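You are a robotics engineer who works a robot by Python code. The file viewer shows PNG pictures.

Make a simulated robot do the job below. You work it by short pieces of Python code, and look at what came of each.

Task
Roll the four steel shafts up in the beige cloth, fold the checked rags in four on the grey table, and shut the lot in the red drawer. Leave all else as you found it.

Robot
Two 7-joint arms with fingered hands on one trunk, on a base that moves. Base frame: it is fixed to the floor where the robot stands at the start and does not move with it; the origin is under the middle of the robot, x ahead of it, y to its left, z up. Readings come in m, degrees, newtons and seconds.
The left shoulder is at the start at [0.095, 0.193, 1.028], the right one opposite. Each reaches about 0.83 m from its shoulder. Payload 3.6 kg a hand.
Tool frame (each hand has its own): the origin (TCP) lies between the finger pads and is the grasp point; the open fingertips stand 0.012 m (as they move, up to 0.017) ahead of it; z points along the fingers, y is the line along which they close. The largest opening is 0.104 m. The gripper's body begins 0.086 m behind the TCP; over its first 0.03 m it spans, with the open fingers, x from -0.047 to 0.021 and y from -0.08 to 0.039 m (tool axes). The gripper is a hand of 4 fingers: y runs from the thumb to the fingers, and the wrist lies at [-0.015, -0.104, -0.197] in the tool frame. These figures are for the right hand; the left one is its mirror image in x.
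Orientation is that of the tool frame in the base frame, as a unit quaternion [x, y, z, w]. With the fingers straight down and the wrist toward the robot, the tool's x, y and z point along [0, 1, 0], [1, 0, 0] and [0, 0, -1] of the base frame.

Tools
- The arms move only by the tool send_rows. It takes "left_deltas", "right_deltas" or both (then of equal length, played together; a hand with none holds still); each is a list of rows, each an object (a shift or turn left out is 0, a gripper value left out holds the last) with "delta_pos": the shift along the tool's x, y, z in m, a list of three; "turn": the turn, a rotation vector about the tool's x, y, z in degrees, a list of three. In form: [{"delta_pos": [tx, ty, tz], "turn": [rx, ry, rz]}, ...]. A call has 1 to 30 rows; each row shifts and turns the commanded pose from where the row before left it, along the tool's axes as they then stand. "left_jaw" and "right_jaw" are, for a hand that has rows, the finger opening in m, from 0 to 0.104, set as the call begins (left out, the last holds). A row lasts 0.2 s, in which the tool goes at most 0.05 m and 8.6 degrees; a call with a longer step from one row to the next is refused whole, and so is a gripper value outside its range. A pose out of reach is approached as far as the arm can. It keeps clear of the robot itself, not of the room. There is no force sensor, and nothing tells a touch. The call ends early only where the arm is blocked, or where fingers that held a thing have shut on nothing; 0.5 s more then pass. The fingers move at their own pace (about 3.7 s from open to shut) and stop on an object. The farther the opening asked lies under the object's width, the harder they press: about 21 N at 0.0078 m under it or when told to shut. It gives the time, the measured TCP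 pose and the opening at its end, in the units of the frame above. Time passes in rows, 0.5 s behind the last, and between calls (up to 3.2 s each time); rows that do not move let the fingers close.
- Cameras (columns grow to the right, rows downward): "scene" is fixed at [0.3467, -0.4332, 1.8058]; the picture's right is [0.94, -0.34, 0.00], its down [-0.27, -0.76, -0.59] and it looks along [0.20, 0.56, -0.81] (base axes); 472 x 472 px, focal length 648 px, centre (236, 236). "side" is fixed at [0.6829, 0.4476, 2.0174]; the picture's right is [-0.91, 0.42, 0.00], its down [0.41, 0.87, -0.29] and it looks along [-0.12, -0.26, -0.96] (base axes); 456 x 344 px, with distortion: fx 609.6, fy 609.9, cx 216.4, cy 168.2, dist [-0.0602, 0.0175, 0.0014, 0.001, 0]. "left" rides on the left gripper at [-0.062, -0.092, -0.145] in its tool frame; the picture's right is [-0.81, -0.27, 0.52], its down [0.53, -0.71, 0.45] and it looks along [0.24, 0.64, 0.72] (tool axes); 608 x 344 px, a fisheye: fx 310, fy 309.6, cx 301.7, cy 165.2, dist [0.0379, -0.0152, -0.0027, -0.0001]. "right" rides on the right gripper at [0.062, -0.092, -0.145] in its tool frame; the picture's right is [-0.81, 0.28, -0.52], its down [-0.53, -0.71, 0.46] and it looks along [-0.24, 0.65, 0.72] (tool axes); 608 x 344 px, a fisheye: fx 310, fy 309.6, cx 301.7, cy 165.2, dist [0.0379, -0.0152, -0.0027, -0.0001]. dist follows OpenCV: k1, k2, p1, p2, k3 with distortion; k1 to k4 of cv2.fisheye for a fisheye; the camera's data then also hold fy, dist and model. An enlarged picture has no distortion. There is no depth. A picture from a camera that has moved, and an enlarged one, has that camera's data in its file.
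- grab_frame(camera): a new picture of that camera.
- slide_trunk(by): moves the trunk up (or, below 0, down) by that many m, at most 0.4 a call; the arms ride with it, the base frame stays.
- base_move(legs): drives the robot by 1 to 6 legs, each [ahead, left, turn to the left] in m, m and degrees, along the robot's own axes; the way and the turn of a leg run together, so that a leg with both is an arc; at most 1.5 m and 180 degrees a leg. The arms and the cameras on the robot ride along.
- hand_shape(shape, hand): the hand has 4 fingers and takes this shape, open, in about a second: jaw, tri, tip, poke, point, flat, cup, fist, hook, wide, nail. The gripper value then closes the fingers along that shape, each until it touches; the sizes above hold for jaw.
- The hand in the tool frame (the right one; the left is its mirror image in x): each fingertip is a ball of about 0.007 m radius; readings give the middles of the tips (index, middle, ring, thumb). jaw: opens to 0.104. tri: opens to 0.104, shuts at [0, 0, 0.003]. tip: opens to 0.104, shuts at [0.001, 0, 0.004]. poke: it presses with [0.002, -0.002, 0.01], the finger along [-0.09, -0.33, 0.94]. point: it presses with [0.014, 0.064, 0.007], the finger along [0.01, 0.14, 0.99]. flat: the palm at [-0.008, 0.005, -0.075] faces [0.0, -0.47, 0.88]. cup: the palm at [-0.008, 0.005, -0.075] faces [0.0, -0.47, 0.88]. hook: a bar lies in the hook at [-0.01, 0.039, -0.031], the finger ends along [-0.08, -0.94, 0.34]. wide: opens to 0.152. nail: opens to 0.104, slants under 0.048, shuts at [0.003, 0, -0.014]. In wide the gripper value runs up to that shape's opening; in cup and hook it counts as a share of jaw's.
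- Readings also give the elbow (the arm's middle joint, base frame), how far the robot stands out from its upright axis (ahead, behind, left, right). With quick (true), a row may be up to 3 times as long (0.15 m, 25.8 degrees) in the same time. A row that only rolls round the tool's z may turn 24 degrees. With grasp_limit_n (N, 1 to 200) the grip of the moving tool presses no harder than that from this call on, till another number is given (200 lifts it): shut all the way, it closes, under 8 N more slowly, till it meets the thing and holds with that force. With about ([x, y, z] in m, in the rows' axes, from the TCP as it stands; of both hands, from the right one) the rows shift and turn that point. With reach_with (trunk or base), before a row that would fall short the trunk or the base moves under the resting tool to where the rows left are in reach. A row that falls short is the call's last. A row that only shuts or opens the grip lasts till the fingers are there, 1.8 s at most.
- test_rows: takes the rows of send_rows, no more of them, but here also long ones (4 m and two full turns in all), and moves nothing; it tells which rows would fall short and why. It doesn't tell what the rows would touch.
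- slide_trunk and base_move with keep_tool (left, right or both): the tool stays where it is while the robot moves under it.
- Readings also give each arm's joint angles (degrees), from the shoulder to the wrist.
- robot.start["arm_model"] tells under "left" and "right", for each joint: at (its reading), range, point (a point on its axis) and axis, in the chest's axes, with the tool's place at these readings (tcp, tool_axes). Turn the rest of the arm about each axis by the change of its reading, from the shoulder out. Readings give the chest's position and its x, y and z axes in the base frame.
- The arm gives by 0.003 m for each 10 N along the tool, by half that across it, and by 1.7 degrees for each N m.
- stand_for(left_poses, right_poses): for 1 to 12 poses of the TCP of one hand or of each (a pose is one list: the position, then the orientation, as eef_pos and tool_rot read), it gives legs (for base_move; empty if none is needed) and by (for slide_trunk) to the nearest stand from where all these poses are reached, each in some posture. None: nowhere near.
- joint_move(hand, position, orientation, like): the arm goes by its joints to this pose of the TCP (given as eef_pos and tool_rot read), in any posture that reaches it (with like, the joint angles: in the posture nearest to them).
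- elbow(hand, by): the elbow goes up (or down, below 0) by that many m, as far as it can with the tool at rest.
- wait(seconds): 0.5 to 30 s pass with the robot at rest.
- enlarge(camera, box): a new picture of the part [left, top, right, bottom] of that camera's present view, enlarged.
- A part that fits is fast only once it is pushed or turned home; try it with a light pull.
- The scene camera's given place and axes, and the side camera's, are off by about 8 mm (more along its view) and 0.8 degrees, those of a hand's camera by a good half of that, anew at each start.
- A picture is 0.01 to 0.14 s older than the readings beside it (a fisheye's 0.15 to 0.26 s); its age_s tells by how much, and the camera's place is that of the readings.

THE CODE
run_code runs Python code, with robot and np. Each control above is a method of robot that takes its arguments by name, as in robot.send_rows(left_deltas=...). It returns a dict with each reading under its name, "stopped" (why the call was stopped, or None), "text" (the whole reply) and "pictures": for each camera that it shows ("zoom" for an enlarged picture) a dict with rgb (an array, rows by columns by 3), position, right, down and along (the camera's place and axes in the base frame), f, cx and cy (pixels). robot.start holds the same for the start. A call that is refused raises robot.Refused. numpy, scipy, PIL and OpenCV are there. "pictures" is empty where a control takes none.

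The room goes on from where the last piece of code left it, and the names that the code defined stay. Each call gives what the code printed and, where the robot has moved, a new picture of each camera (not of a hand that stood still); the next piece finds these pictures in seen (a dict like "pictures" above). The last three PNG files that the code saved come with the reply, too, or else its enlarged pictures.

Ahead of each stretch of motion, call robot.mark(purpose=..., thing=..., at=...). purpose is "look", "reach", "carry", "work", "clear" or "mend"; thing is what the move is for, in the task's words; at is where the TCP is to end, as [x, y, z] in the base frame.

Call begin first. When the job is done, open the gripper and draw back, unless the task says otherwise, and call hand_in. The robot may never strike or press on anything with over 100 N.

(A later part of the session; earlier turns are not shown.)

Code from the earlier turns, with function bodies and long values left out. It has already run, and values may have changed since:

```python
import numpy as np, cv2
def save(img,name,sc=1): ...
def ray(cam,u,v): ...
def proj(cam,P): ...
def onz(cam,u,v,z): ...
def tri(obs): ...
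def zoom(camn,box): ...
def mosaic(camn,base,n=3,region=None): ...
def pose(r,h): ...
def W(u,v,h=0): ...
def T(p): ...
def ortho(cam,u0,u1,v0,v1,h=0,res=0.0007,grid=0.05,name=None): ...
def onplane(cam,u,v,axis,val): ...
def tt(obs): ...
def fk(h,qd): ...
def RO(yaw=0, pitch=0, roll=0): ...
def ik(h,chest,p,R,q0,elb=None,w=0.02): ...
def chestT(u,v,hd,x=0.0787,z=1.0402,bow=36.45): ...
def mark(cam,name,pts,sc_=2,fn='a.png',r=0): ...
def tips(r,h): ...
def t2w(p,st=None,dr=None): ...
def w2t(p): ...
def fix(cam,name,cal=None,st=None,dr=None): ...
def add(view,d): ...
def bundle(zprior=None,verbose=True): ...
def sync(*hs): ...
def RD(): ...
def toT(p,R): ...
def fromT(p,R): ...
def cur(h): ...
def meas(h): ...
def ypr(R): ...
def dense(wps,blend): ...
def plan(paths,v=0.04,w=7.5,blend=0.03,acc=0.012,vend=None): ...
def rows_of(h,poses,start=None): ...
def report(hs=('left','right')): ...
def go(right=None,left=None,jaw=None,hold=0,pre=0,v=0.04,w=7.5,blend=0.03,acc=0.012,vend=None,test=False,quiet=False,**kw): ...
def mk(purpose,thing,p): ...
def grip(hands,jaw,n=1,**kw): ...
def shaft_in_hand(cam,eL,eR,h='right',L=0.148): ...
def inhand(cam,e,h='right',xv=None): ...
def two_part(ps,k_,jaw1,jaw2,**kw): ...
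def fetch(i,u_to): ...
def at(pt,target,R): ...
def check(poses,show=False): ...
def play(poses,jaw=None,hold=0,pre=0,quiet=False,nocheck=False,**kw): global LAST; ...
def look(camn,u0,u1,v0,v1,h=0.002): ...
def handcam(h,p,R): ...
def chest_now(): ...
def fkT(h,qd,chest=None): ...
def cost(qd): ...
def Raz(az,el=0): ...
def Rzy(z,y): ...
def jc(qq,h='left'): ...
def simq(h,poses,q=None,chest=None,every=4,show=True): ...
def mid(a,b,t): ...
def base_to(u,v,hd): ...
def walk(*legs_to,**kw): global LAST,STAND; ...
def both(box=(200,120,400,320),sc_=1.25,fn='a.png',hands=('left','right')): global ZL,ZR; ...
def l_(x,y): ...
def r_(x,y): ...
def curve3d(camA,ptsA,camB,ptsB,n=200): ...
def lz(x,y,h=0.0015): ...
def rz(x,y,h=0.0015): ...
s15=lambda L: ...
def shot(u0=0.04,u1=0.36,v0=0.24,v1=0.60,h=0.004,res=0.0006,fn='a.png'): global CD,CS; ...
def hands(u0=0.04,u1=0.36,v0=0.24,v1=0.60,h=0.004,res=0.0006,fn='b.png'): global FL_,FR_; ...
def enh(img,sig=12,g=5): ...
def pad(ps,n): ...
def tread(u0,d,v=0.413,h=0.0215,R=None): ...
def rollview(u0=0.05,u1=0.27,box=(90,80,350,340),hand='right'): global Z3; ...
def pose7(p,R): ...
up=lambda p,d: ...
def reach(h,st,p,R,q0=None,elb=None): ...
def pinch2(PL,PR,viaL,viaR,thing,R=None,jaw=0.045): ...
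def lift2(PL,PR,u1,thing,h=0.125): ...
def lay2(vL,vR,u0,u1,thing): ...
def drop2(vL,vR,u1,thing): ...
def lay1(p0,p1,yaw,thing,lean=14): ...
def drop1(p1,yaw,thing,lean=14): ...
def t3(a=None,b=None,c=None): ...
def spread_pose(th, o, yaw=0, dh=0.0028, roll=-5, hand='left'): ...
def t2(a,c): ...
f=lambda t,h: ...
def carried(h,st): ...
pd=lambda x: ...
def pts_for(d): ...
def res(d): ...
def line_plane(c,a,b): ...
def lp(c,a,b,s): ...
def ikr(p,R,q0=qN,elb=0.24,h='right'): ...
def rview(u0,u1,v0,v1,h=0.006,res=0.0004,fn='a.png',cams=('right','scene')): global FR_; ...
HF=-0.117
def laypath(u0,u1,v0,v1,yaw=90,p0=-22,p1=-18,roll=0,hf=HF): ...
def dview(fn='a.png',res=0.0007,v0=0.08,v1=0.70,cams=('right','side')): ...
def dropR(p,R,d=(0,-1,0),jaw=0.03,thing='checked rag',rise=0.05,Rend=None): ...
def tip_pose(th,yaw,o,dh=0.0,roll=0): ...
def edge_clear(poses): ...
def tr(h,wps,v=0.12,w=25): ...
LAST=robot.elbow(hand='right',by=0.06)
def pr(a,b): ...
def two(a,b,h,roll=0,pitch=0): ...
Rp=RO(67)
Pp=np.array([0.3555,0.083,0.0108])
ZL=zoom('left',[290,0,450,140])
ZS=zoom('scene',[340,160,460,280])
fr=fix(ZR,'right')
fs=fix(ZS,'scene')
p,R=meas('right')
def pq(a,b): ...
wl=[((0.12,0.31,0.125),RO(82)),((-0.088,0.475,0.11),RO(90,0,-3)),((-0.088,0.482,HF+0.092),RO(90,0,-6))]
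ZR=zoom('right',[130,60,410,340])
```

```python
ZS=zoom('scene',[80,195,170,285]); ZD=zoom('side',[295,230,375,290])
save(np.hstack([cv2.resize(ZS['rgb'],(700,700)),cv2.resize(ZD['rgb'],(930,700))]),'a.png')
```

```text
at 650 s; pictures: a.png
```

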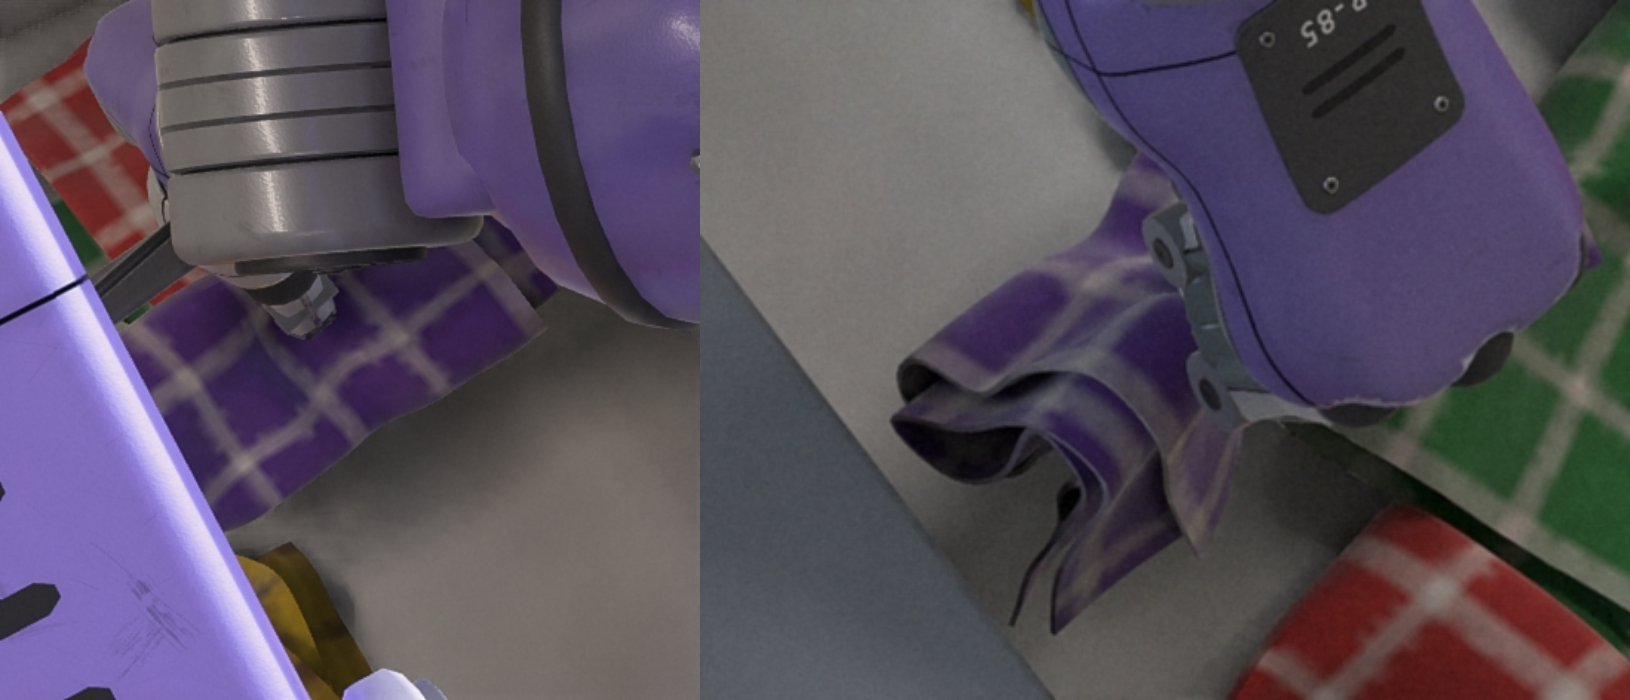

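```python
Rl=RO(90,0,-8)
wl2=[((-0.077,0.480,HF+0.071),Rl),((-0.059,0.463,HF+0.056),Rl),((-0.056,0.439,HF+0.037),Rl),((-0.056,0.431,HF+0.0175),Rl)]
ps=plan({'right':wl2},0.014,7.5,0.02,0.004)['right']; print(edge_clear(ps))
mk('carry','purple checked rag',wl2[-1][0]); go(right=wl2,v=0.014,acc=0.004,vend=0.002,blend=0.02)
ZR=zoom('right',[130,60,410,340]); save(ZR['rgb'],'a.png')
rview(-0.20,0.02,0.32,0.56,HF+0.008,0.0004,'b.png',cams=('right','side'))
```

```text
[0.061 0.057 0.05  0.042 0.033 0.028 0.026 0.024 0.02  0.02  0.02 ]
t 652.7 rows 13
 right at [-0.0561  0.431  -0.1   ] ypr [89.8  0.  -7.7] off [-0.1  0.  -0.5] open 0.0055 elbow [0.15 0.15 0.21] q [121, 28, -112, 106, 37, -59, 74]
    tips [[0.0014, 0.0108, 0.0035], [-0.0091, -0.0021, -0.0588], [-0.0251, -0.0041, -0.0653], [-0.0014, -0.0049, 0.0024]] tip h [-0.1037 -0.0405 -0.0319 -0.1022]
at 653 s; pictures: scene, right, side, a.png, b.png
```

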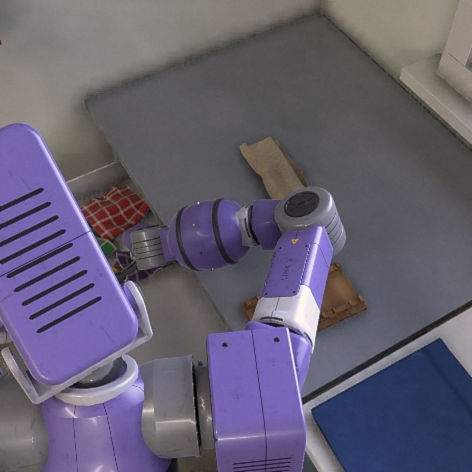

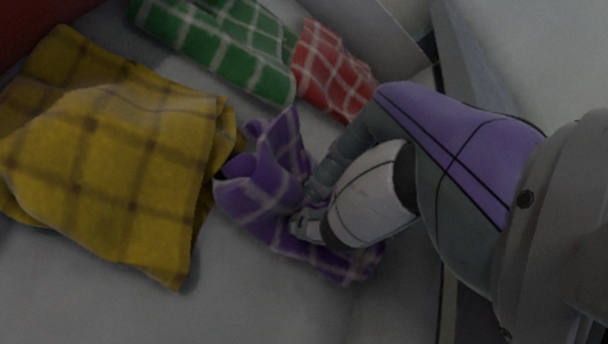

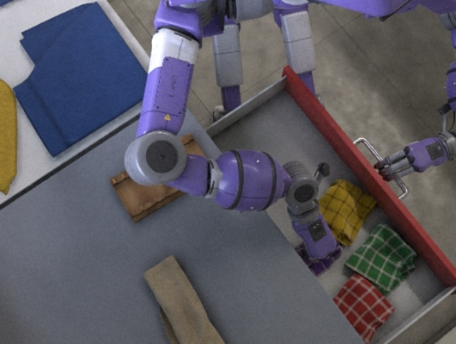

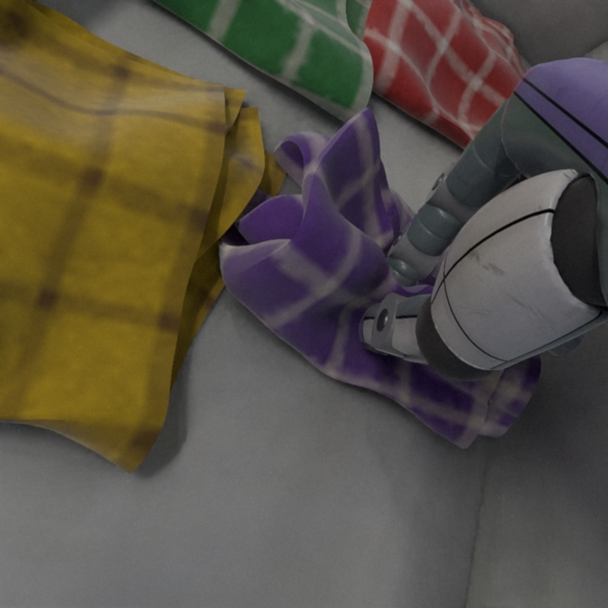

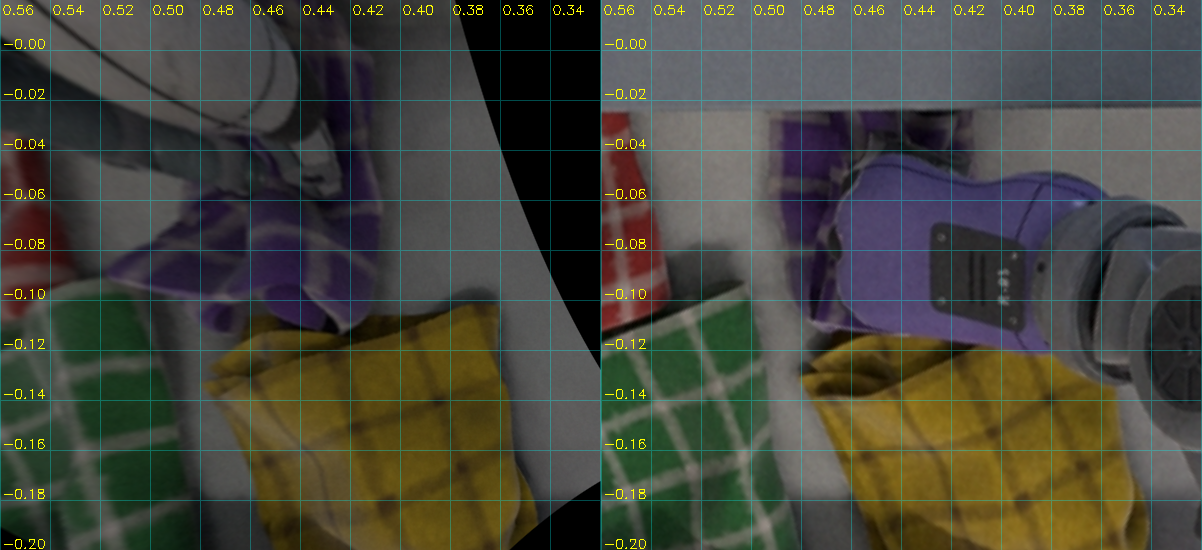

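```python
p=np.array([-0.056,0.430,HF+0.0137]); Rl=RO(90,-0.8,-8)
mk('work','purple checked rag',p); go(right=[(p,Rl)],v=0.002,acc=0.002)
grip(['right'],0.056,n=9)
ZR=zoom('right',[130,60,410,340]); save(ZR['rgb'],'a.png')
rview(-0.20,0.02,0.32,0.56,HF+0.008,0.0004,'b.png',cams=('right','side'))
```

```text
t 654.0 rows 3
 right at [-0.0563  0.4299 -0.1026] ypr [90.  -0.7 -8. ] off [-0.3 -0.1  0.7] open 0.0055 elbow [0.15 0.15 0.21] q [120, 28, -112, 106, 35, -60, 75]
    tips [[0.0014, 0.0108, 0.0035], [-0.0091, -0.0021, -0.0588], [-0.0251, -0.0041, -0.0653], [-0.0014, -0.0049, 0.0024]] tip h [-0.1061 -0.0431 -0.0345 -0.1048]
t 656.6 rows 9
 right at [-0.0557  0.4297 -0.1036] ypr [90.  -0.8 -8. ] off [ 0.3 -0.3 -0.3] open 0.0559 elbow [0.15 0.15 0.21] q [120, 28, -112, 107, 35, -60, 75]
    tips [[-0.0003, 0.0338, 0.0041], [-0.0103, -0.0025, -0.0462], [-0.0245, -0.0071, -0.0548], [0.0002, -0.0362, 0.0024]] tip h [-0.1071 -0.0565 -0.046  -0.1065]
at 657 s; pictures: scene, right, side, a.png, b.png
```

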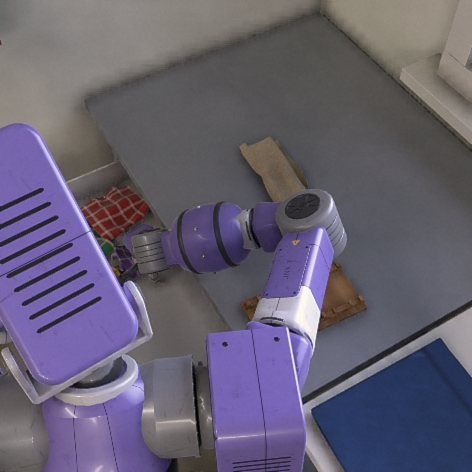

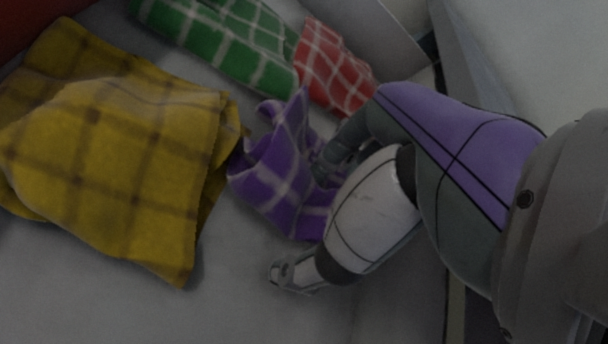

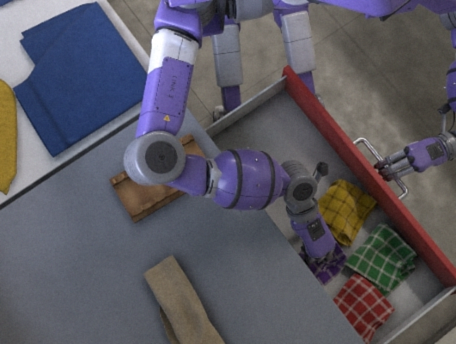

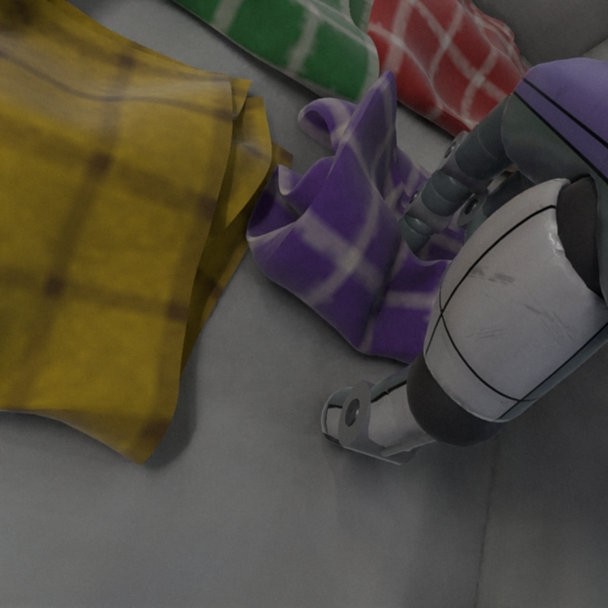

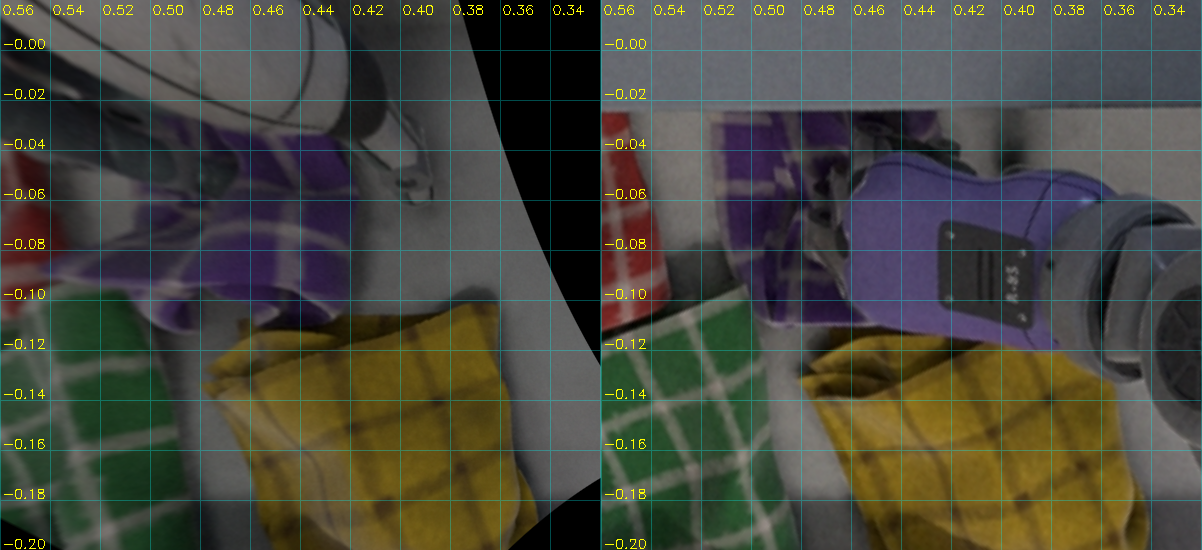

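```python
wl=[((-0.057,0.432,HF+0.035),Rl),((-0.062,0.437,HF+0.07),RO(90,0,-8))]
mk('mend','purple checked rag',wl[-1][0]); go(right=wl,v=0.016,acc=0.005)
ZR=zoom('right',[170,90,390,310]); ZD=zoom('side',[285,225,365,285])
save(np.hstack([cv2.resize(ZR['rgb'],(750,750)),cv2.resize(ZD['rgb'],(1000,750))]),'a.png')
rview(-0.20,0.02,0.32,0.56,HF+0.008,0.0004,'b.png',cams=('right','side'))
```

```text
t 658.6 rows 7
 right at [-0.062   0.4368 -0.0477] ypr [90.  -0.1 -8.2] off [ 0.  -0.2 -0.7] open 0.0567 elbow [0.15 0.15 0.24] q [127, 27, -109, 109, 44, -63, 72]
    tips [[-0.0002, 0.0352, 0.004], [-0.0103, -0.0025, -0.0462], [-0.0245, -0.0071, -0.0548], [0.0002, -0.0362, 0.0024]] tip h [-0.0515 -0.0005  0.01   -0.0502]
at 659 s; pictures: scene, right, side, a.png, b.png
```

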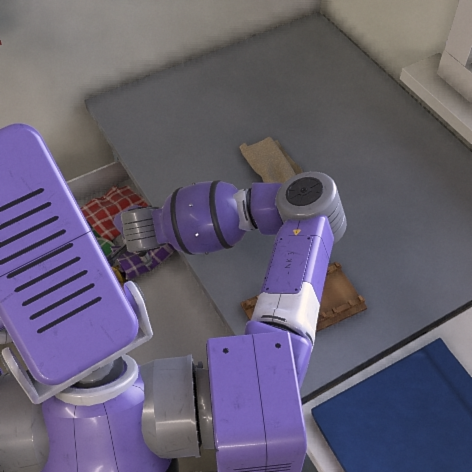

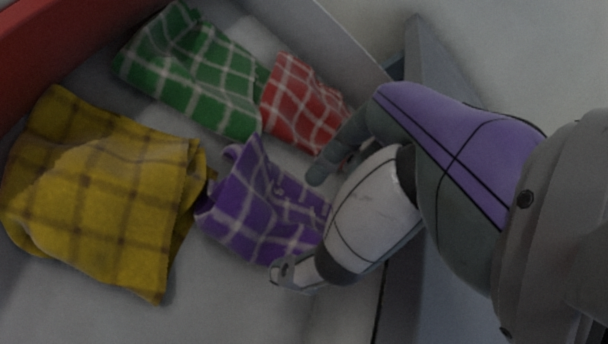

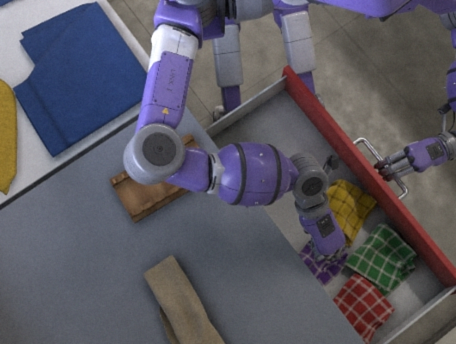

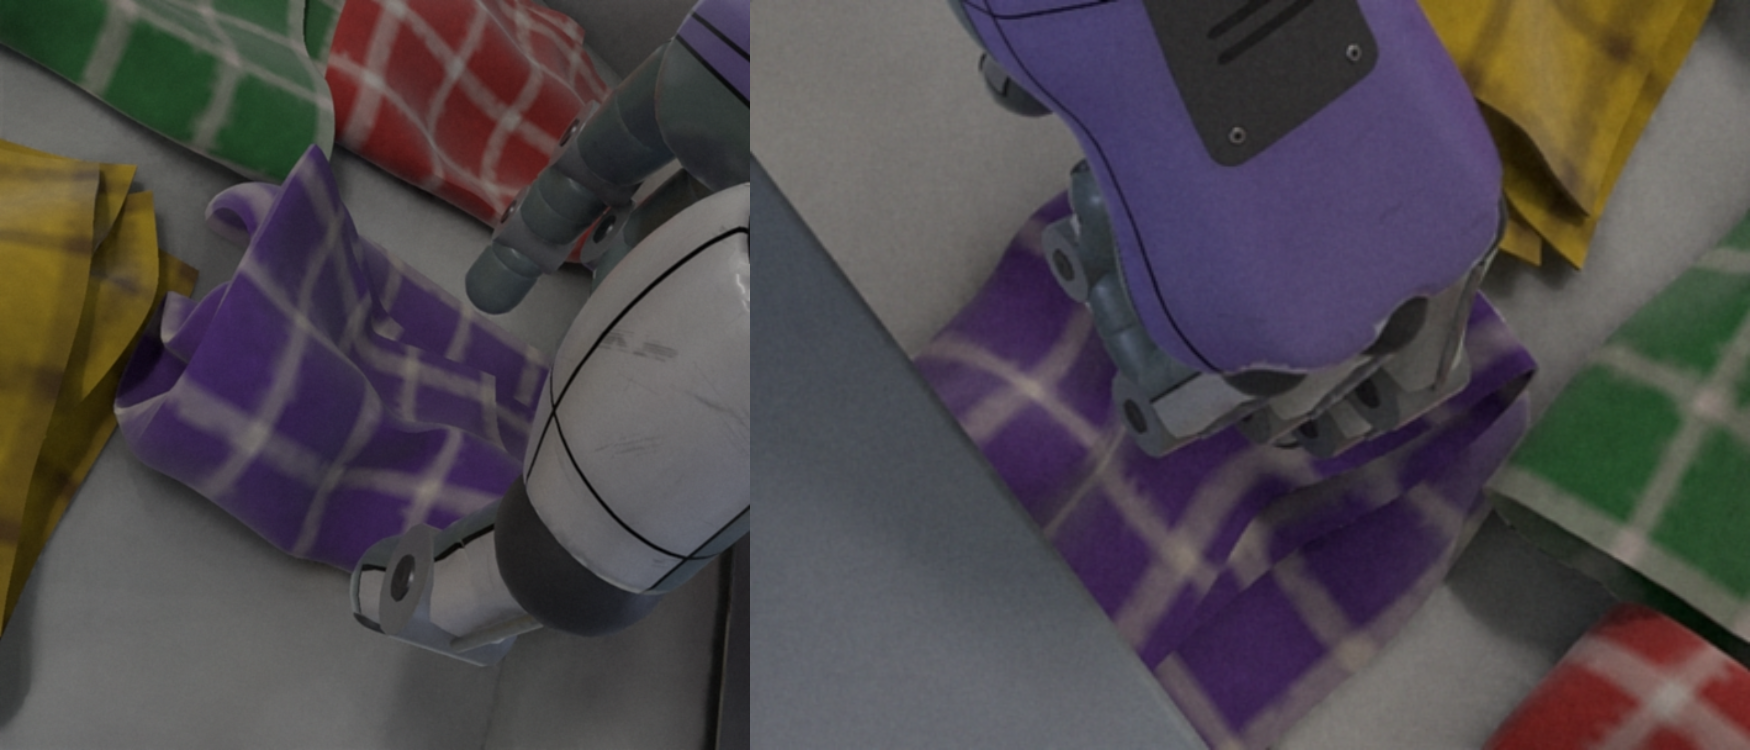

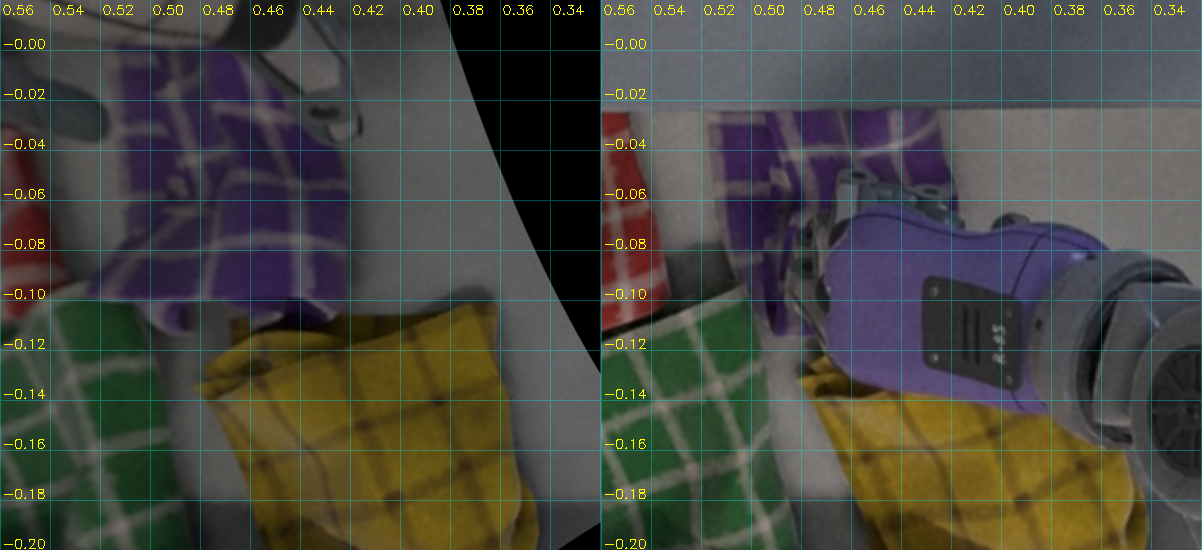

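```python
def idx_pose(ix,o,dh,yaw=90,roll=-6):
    # ix: index tip centre; thumb dh lower than the index
    pit=-np.degrees(np.arctan((dh+0.0012)/(o+0.0145))); R=RO(yaw,pit,roll)
    return at(np.array([0,o/2+0.0068,0.0041]),ix,R)
IX=np.array([-0.066,0.479,-0.1074])
Q1=idx_pose(IX,0.031,0.0006); print(Q1[0],ypr(Q1[1]))
mk('mend','purple checked rag',Q1[0]); go(right=[(up(Q1[0],0.04),Q1[1]),Q1],jaw=0.031,v=0.010,acc=0.004,vend=0.0015,blend=0.01)
ZR=zoom('right',[170,90,390,310]); save(ZR['rgb'],'a.png')
rview(-0.20,0.02,0.32,0.56,HF+0.008,0.0004,'b.png',cams=('right','side'))
```

```text
[-0.0664  0.4566 -0.1042] [90.     -2.2655 -6.    ]
t 661.1 rows 11
 right at [-0.0662  0.4568 -0.1037] ypr [89.8 -2.1 -5.9] off [0.2 0.2 0.5] open 0.0312 elbow [0.14 0.16 0.2 ] q [119, 25, -111, 101, 36, -56, 74]
    tips [[-0.0004, 0.0224, 0.0037], [-0.0078, -0.0036, -0.0462], [-0.0245, -0.0071, -0.0548], [-0.0002, -0.0236, 0.0032]] tip h [-0.1065 -0.0571 -0.047  -0.1077]
at 661 s; pictures: scene, right, side, a.png, b.png
```

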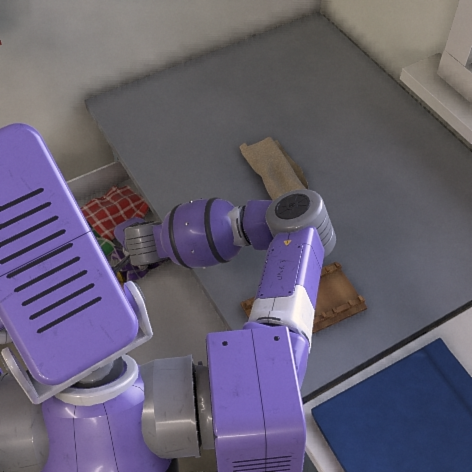

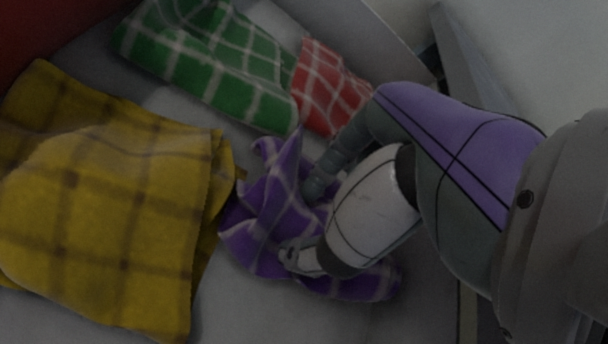

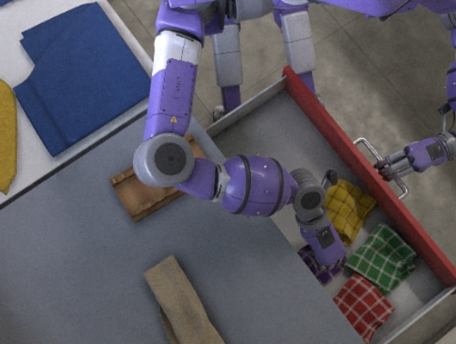

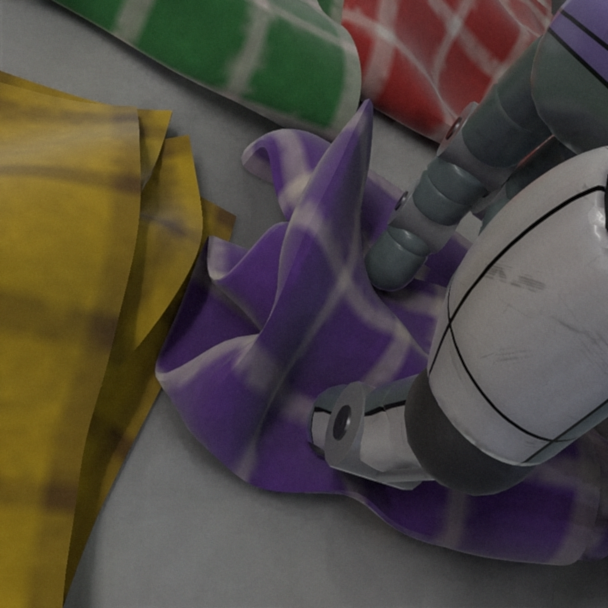

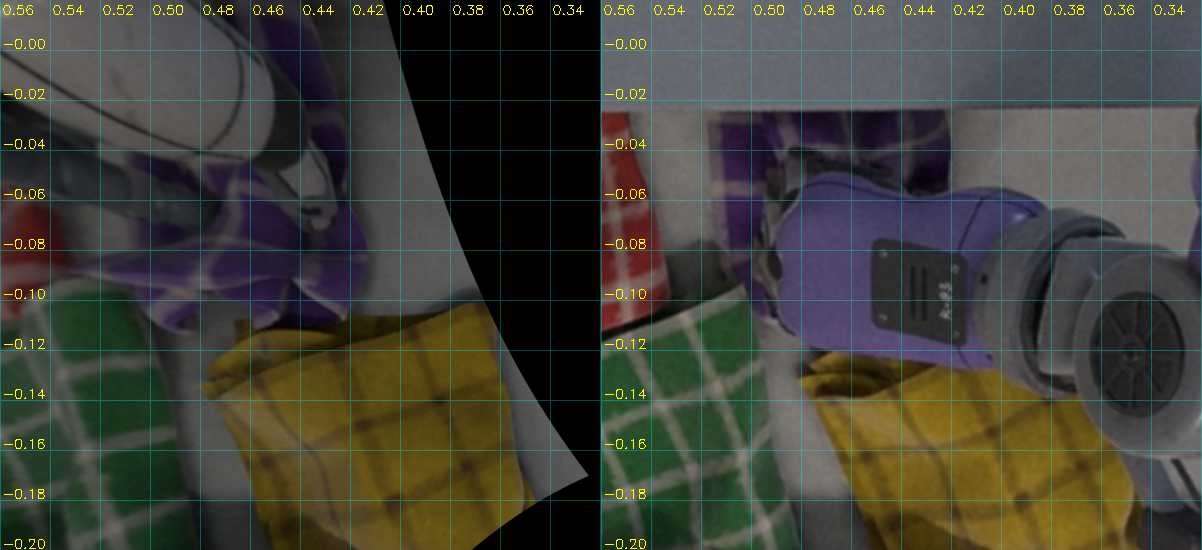

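```python
Q2=idx_pose(up(IX,-0.0008),0.068,0.0010)
ps=[(Q1[0]+(Q2[0]-Q1[0])*t+[0,0,-0.0004*(t<1)],mid(Q1[1],Q2[1],t)) for t in np.linspace(0,1,7)[1:]]
mk('mend','purple checked rag',Q2[0]); play({'right':ps},jaw=0.068,hold=2)
ZR=zoom('right',[170,90,400,330]); save(ZR['rgb'],'a.png')
rview(-0.20,0.02,0.32,0.56,HF+0.008,0.0004,'b.png',cams=('right','side'))
```

```text
t 663.2 rows 8
 right at [-0.0669  0.4385 -0.1047] ypr [90.  -1.5 -5.6] off [-0.4  0.4  0.5] open 0.0294 elbow [0.15 0.15 0.2 ] q [119, 27, -111, 105, 34, -58, 75]
    tips [[0.0011, 0.0176, 0.0033], [-0.0086, -0.0026, -0.0554], [-0.025, -0.0071, -0.063], [0.0002, -0.0225, 0.002]] tip h [-0.1076 -0.0488 -0.0398 -0.1073]
at 663 s; pictures: scene, right, side, a.png, b.png
```

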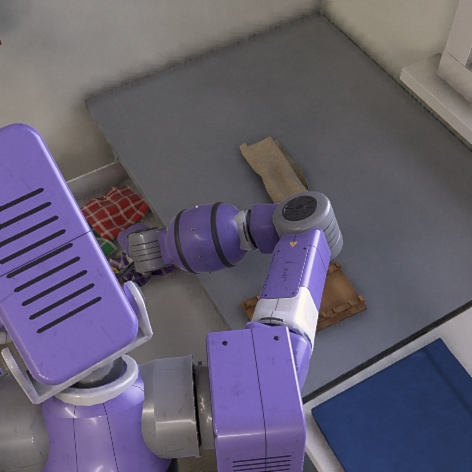

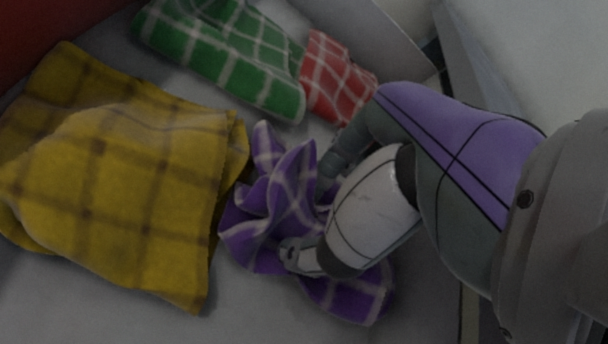

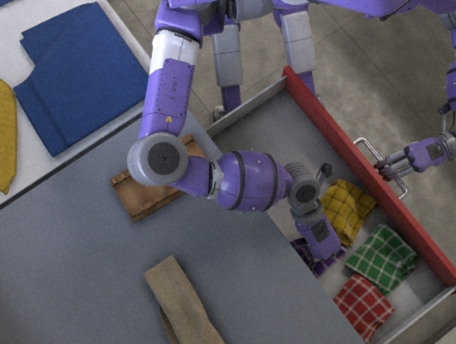

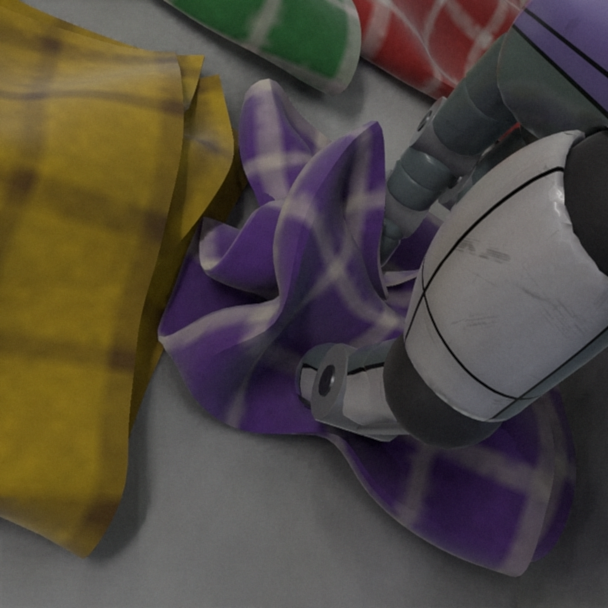

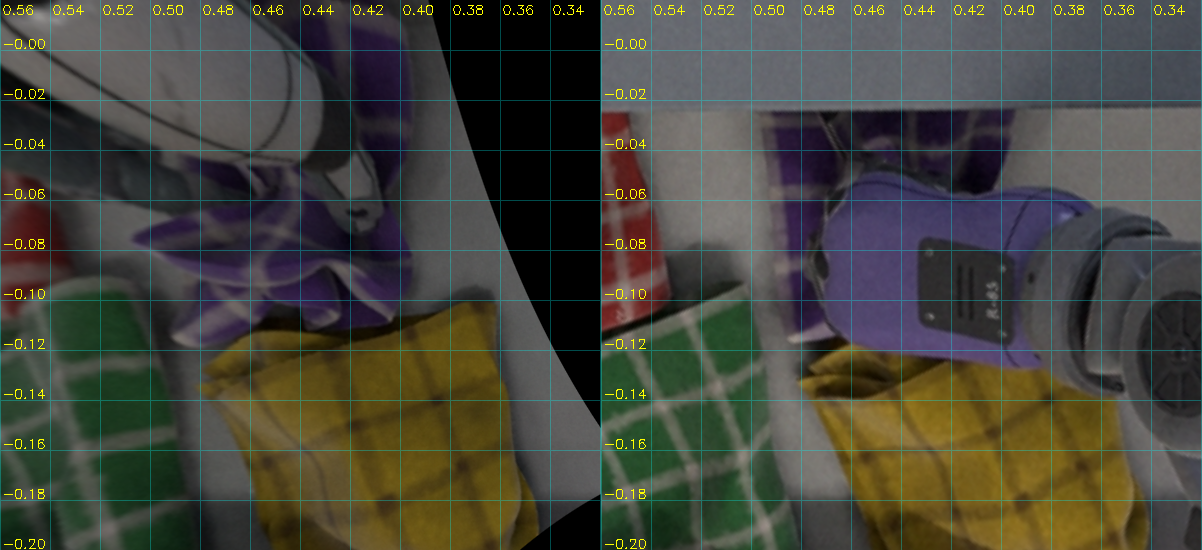

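```python
print(LAST['text'])
```

```text
time: 663.2
left_eef_pos: [0.193, 0.2424, 0.6959]
left_tool_rot: [0.626, 0.645, 0.239, 0.367]
left_opening: 0.0013
left_shape: jaw
left_fingertips: [[-0.0059, 0.0077, 0.003], [0.0108, 0.0036, 0.0015], [0.0271, 0.0012, -0.0009], [0.0007, -0.0018, 0.0013]]
left_joint angles: [31.6, 49.7, -13.6, 92.5, 141.3, -67.5, -93.8]
left_elbow: [-0.127, 0.019, 0.821]
right_eef_pos: [0.4093, 0.3341, 0.6763]
right_tool_rot: [-0.08, 0.995, 0.017, 0.048]
right_opening: 0.0294
right_shape: tip
right_fingertips: [[0.0011, 0.0176, 0.0033], [-0.0086, -0.0026, -0.0554], [-0.025, -0.0071, -0.063], [0.0002, -0.0225, 0.002]]
right_joint angles: [118.9, 26.9, -110.6, 104.9, 34.5, -57.8, 75.1]
right_elbow: [0.655, 0.093, 0.981]
right joints allow a turn about the tool's z of: [160.0, -40.0]
trunk travel left (down, up): [-0.257, 0.279]
robot x, y, heading: [0.2551, -0.1942, 74.9]
stands out: [0.59, 0.29, 0.5, 0.38]
chest position: [0.2775, -0.1182, 1.0414]
chest axes: [[0.2105, 0.7769, -0.5933], [-0.9652, 0.2614, -0.0001], [0.155, 0.5727, 0.805]]
at 663 s; pictures: none, as the robot has not moved
```

```python
p,R=cur('right')
mk('mend','purple checked rag',up(p,0.0011)); play({'right':[(up(p,0.0011),R)]},jaw=0.068,hold=5)
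ZR=zoom('right',[170,90,400,330]); save(ZR['rgb'],'a.png')
rview(-0.20,0.02,0.32,0.56,HF+0.008,0.0004,'b.png',cams=('right','side'))
```

```text
t 665.0 rows 6
 right at [-0.0668  0.4378 -0.1039] ypr [90.  -1.6 -5.7] off [-0.3 -0.3  0.2] open 0.0234 elbow [0.15 0.15 0.2 ] q [119, 27, -110, 105, 34, -58, 75]
    tips [[0.0002, 0.0173, 0.004], [-0.0086, -0.0039, -0.0479], [-0.0251, -0.0065, -0.0564], [0.0, -0.022, 0.0033]] tip h [-0.1074 -0.0555 -0.0455 -0.1078]
at 665 s; pictures: scene, right, side, a.png, b.png
```

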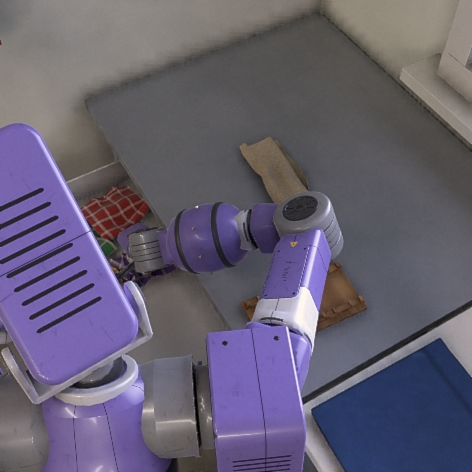

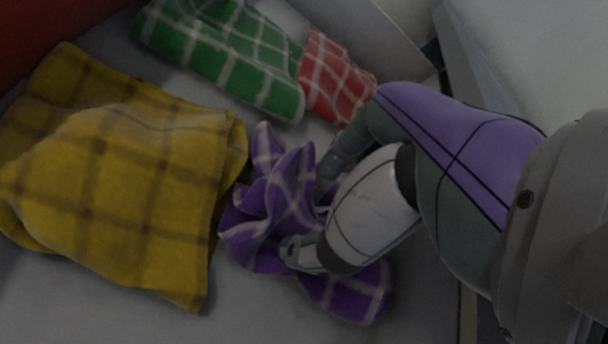

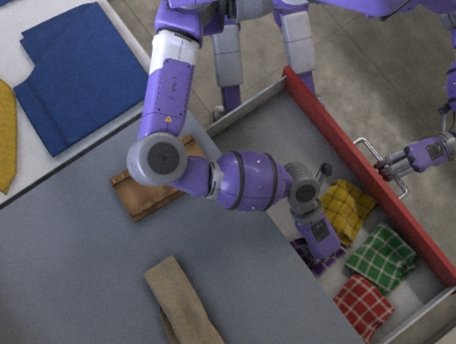

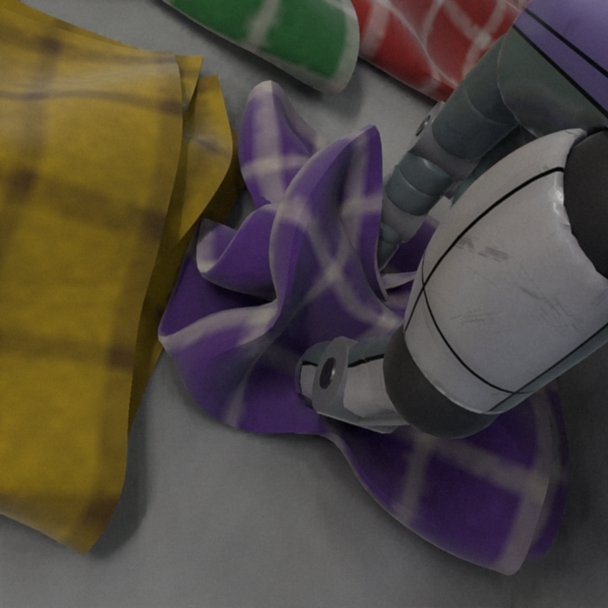

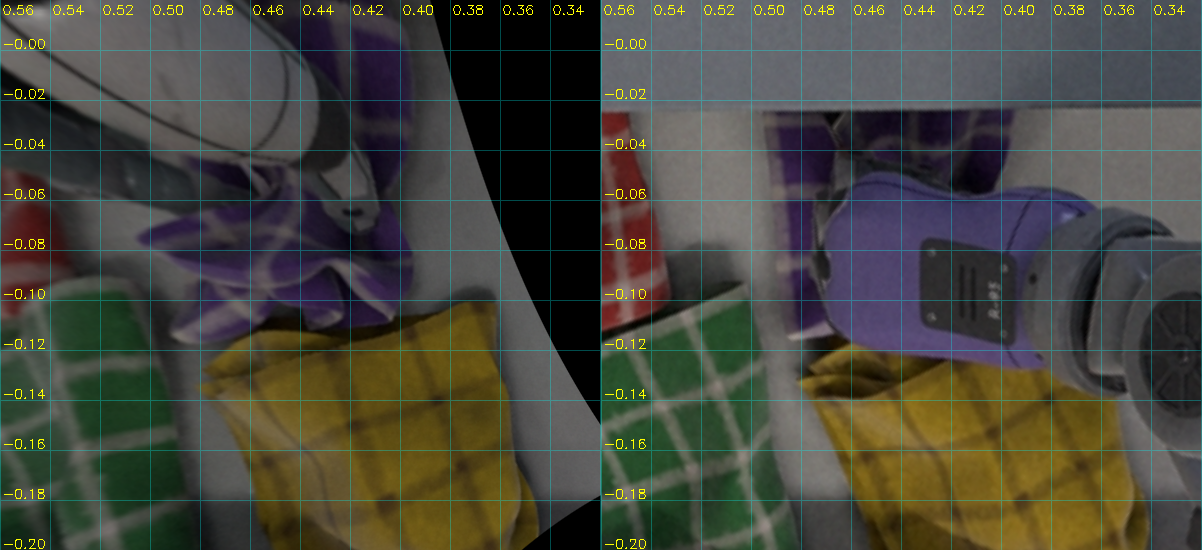

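```python
grip(['right'],0.068,n=7)
ZR=zoom('right',[170,90,400,330]); save(ZR['rgb'],'a.png')
```

```text
t 666.7 rows 7
 right at [-0.0668  0.4378 -0.1039] ypr [90.  -1.6 -5.7] off [-0.3 -0.3  0.2] open 0.0234 elbow [0.15 0.15 0.2 ] q [119, 27, -110, 105, 34, -58, 75]
    tips [[0.0002, 0.0173, 0.004], [-0.0086, -0.0039, -0.0479], [-0.0251, -0.0065, -0.0564], [0.0, -0.022, 0.0033]] tip h [-0.1074 -0.0555 -0.0455 -0.1078]
at 667 s; pictures: scene, side, a.png
```

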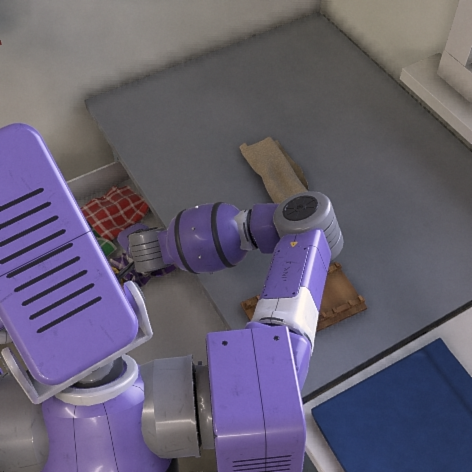

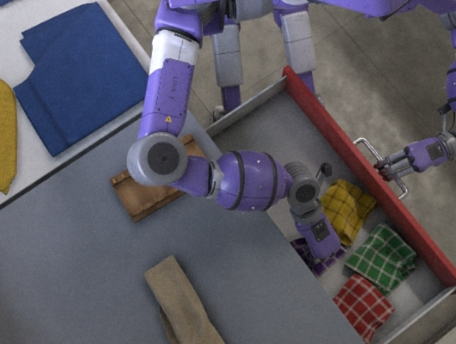

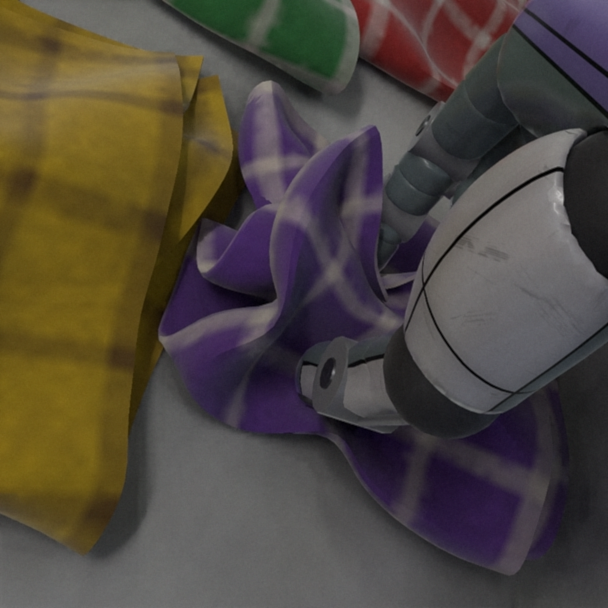

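```python
p,R=cur('right')
mk('mend','purple checked rag',up(p,0.001)); play({'right':[(up(p,0.001),R)]},jaw=0.068,hold=4)
ZR=zoom('right',[170,90,400,330]); save(ZR['rgb'],'a.png')
```

```text
t 667.8 rows 5
 right at [-0.0667  0.438  -0.1036] ypr [89.9 -1.6 -5.6] off [-0.3 -0.1 -0.5] open 0.0234 elbow [0.15 0.15 0.2 ] q [119, 27, -110, 105, 34, -58, 75]
    tips [[0.0002, 0.0173, 0.004], [-0.0086, -0.0039, -0.0479], [-0.0251, -0.0065, -0.0564], [0.0, -0.022, 0.0033]] tip h [-0.1071 -0.0552 -0.0452 -0.1075]
at 668 s; pictures: scene, side, a.png
```

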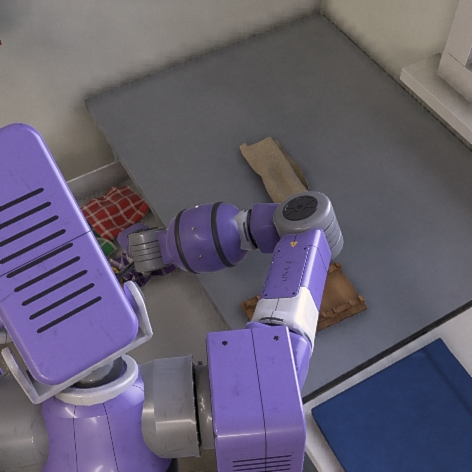

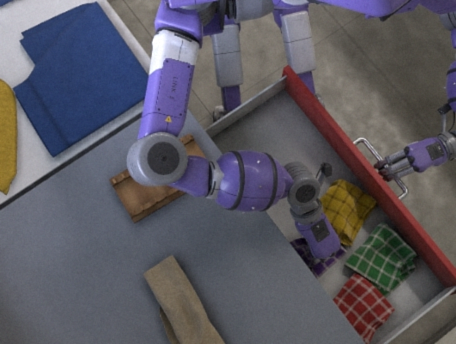

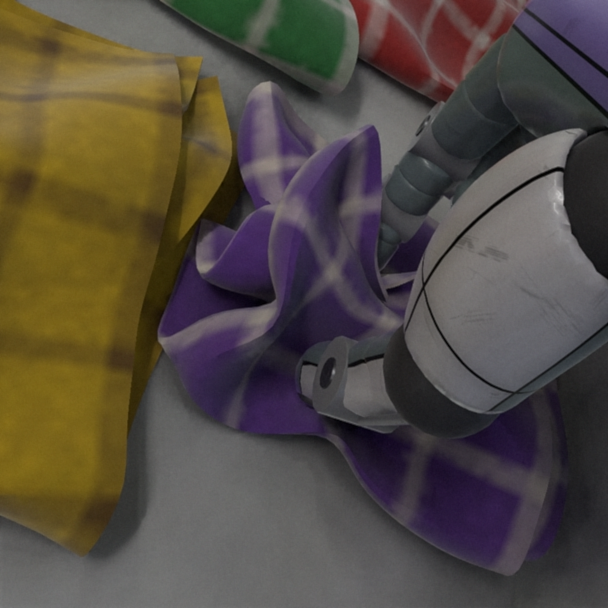

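```python
p,R=cur('right')
mk('mend','purple checked rag',up(p,-0.0018)); play({'right':[(up(p,-0.0018),R)]},jaw=0.0234,hold=1,grasp_limit_n=200)
grip(['right'],0.064,n=8)
ZR=zoom('right',[170,90,400,330]); save(ZR['rgb'],'a.png')
rview(-0.20,0.02,0.32,0.56,HF+0.008,0.0004,'b.png',cams=('right','side'))
```

```text
t 668.7 rows 2
 right at [-0.0666  0.438  -0.1041] ypr [90.  -1.5 -5.6] off [-0.2 -0.1  0.8] open 0.0242 elbow [0.15 0.15 0.2 ] q [119, 27, -110, 105, 35, -58, 75]
    tips [[0.001, 0.0184, 0.0044], [-0.0094, -0.0043, -0.0471], [-0.0243, -0.007, -0.0554], [-0.0014, -0.0212, 0.0031]] tip h [-0.1081 -0.0564 -0.0468 -0.1076]
t 670.8 rows 8
 right at [-0.0663  0.4375 -0.1048] ypr [90.  -1.3 -5.7] off [ 0.1 -0.6  0.1] open 0.0621 elbow [0.15 0.15 0.2 ] q [119, 27, -110, 105, 35, -58, 75]
    tips [[0.0005, 0.0386, 0.004], [-0.0094, -0.0043, -0.0471], [-0.0243, -0.007, -0.0554], [0.0006, -0.0378, 0.0033]] tip h [-0.108  -0.0571 -0.0474 -0.109 ]
at 671 s; pictures: scene, right, side, a.png, b.png
```

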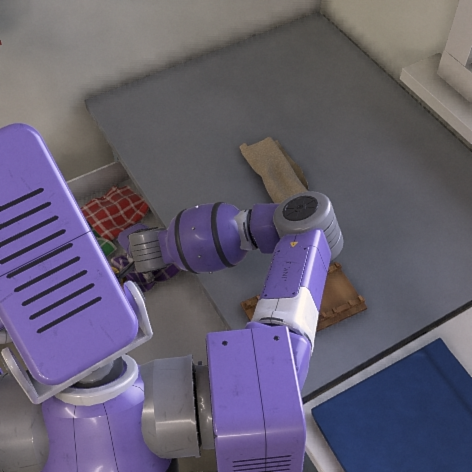

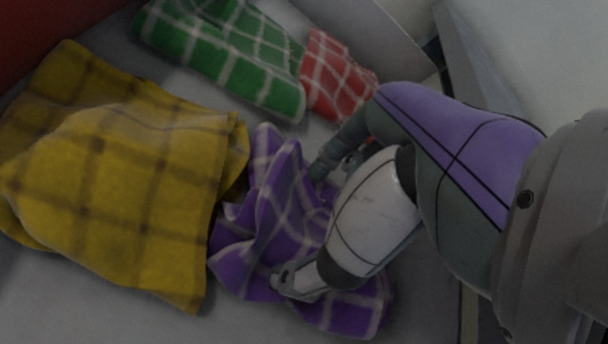

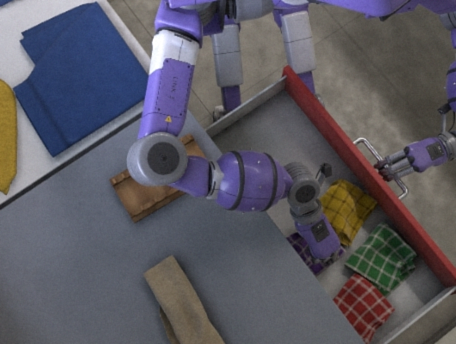

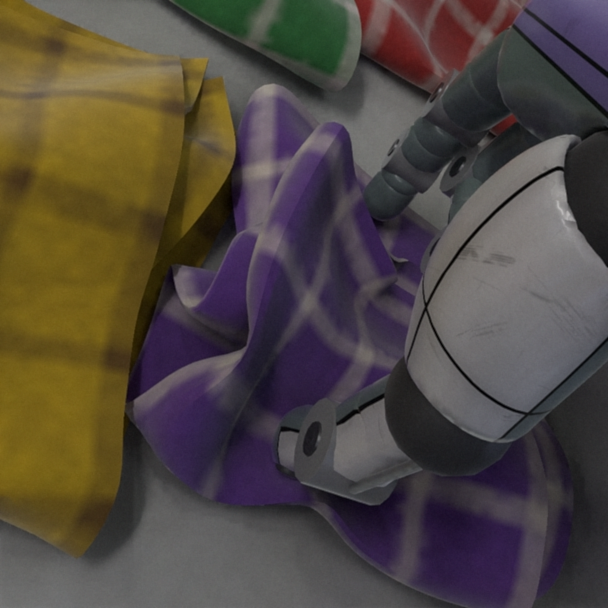

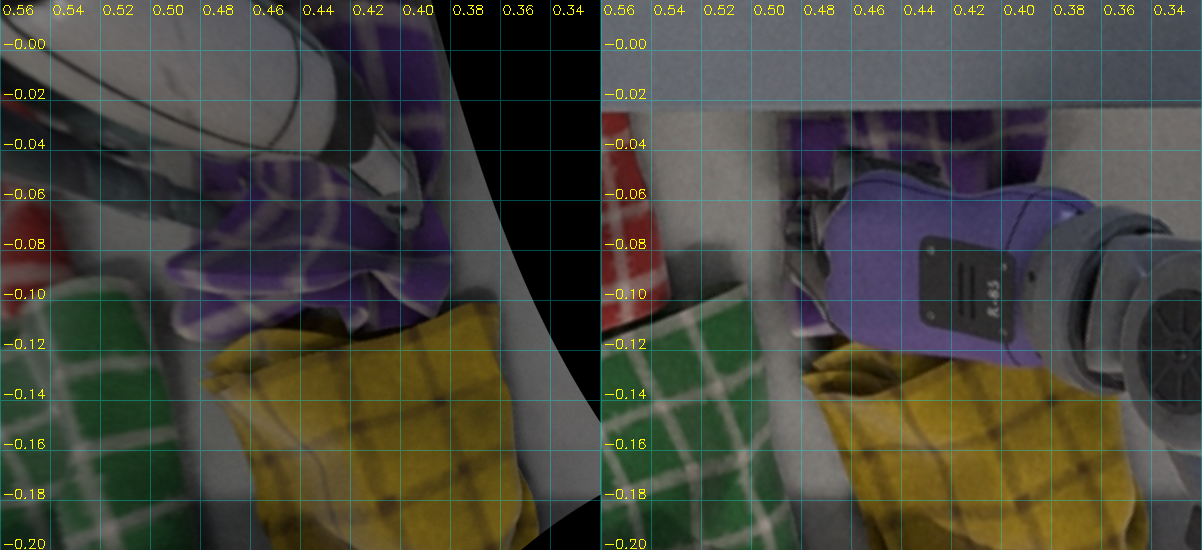

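```python
p,R=cur('right')
wl=[(up(p,0.03),R),((-0.085,0.385,HF+0.125),RO(90,0,-4))]
mk('clear','purple checked rag',wl[-1][0]); go(right=wl,v=0.022,acc=0.005,blend=0.03)
ZR=zoom('right',[170,80,370,280]); ZD=zoom('side',[275,220,355,280])
save(np.hstack([cv2.resize(ZR['rgb'],(750,750)),cv2.resize(ZD['rgb'],(1000,750))]),'a.png')
rview(-0.20,0.02,0.32,0.56,HF+0.008,0.0004,'b.png',cams=('right','side'))
```

```text
t 673.3 rows 11
 right at [-0.0846  0.3847  0.0072] ypr [89.9 -0.  -3.7] off [ 0.4 -0.3 -0.8] open 0.0653 elbow [0.17 0.13 0.27] q [132, 34, -105, 124, 50, -69, 76]
    tips [[0.0005, 0.0386, 0.004], [-0.0094, -0.0043, -0.0471], [-0.0243, -0.007, -0.0554], [0.0002, -0.0386, 0.0033]] tip h [0.0032 0.0548 0.064  0.0039]
at 673 s; pictures: scene, right, side, a.png, b.png
```

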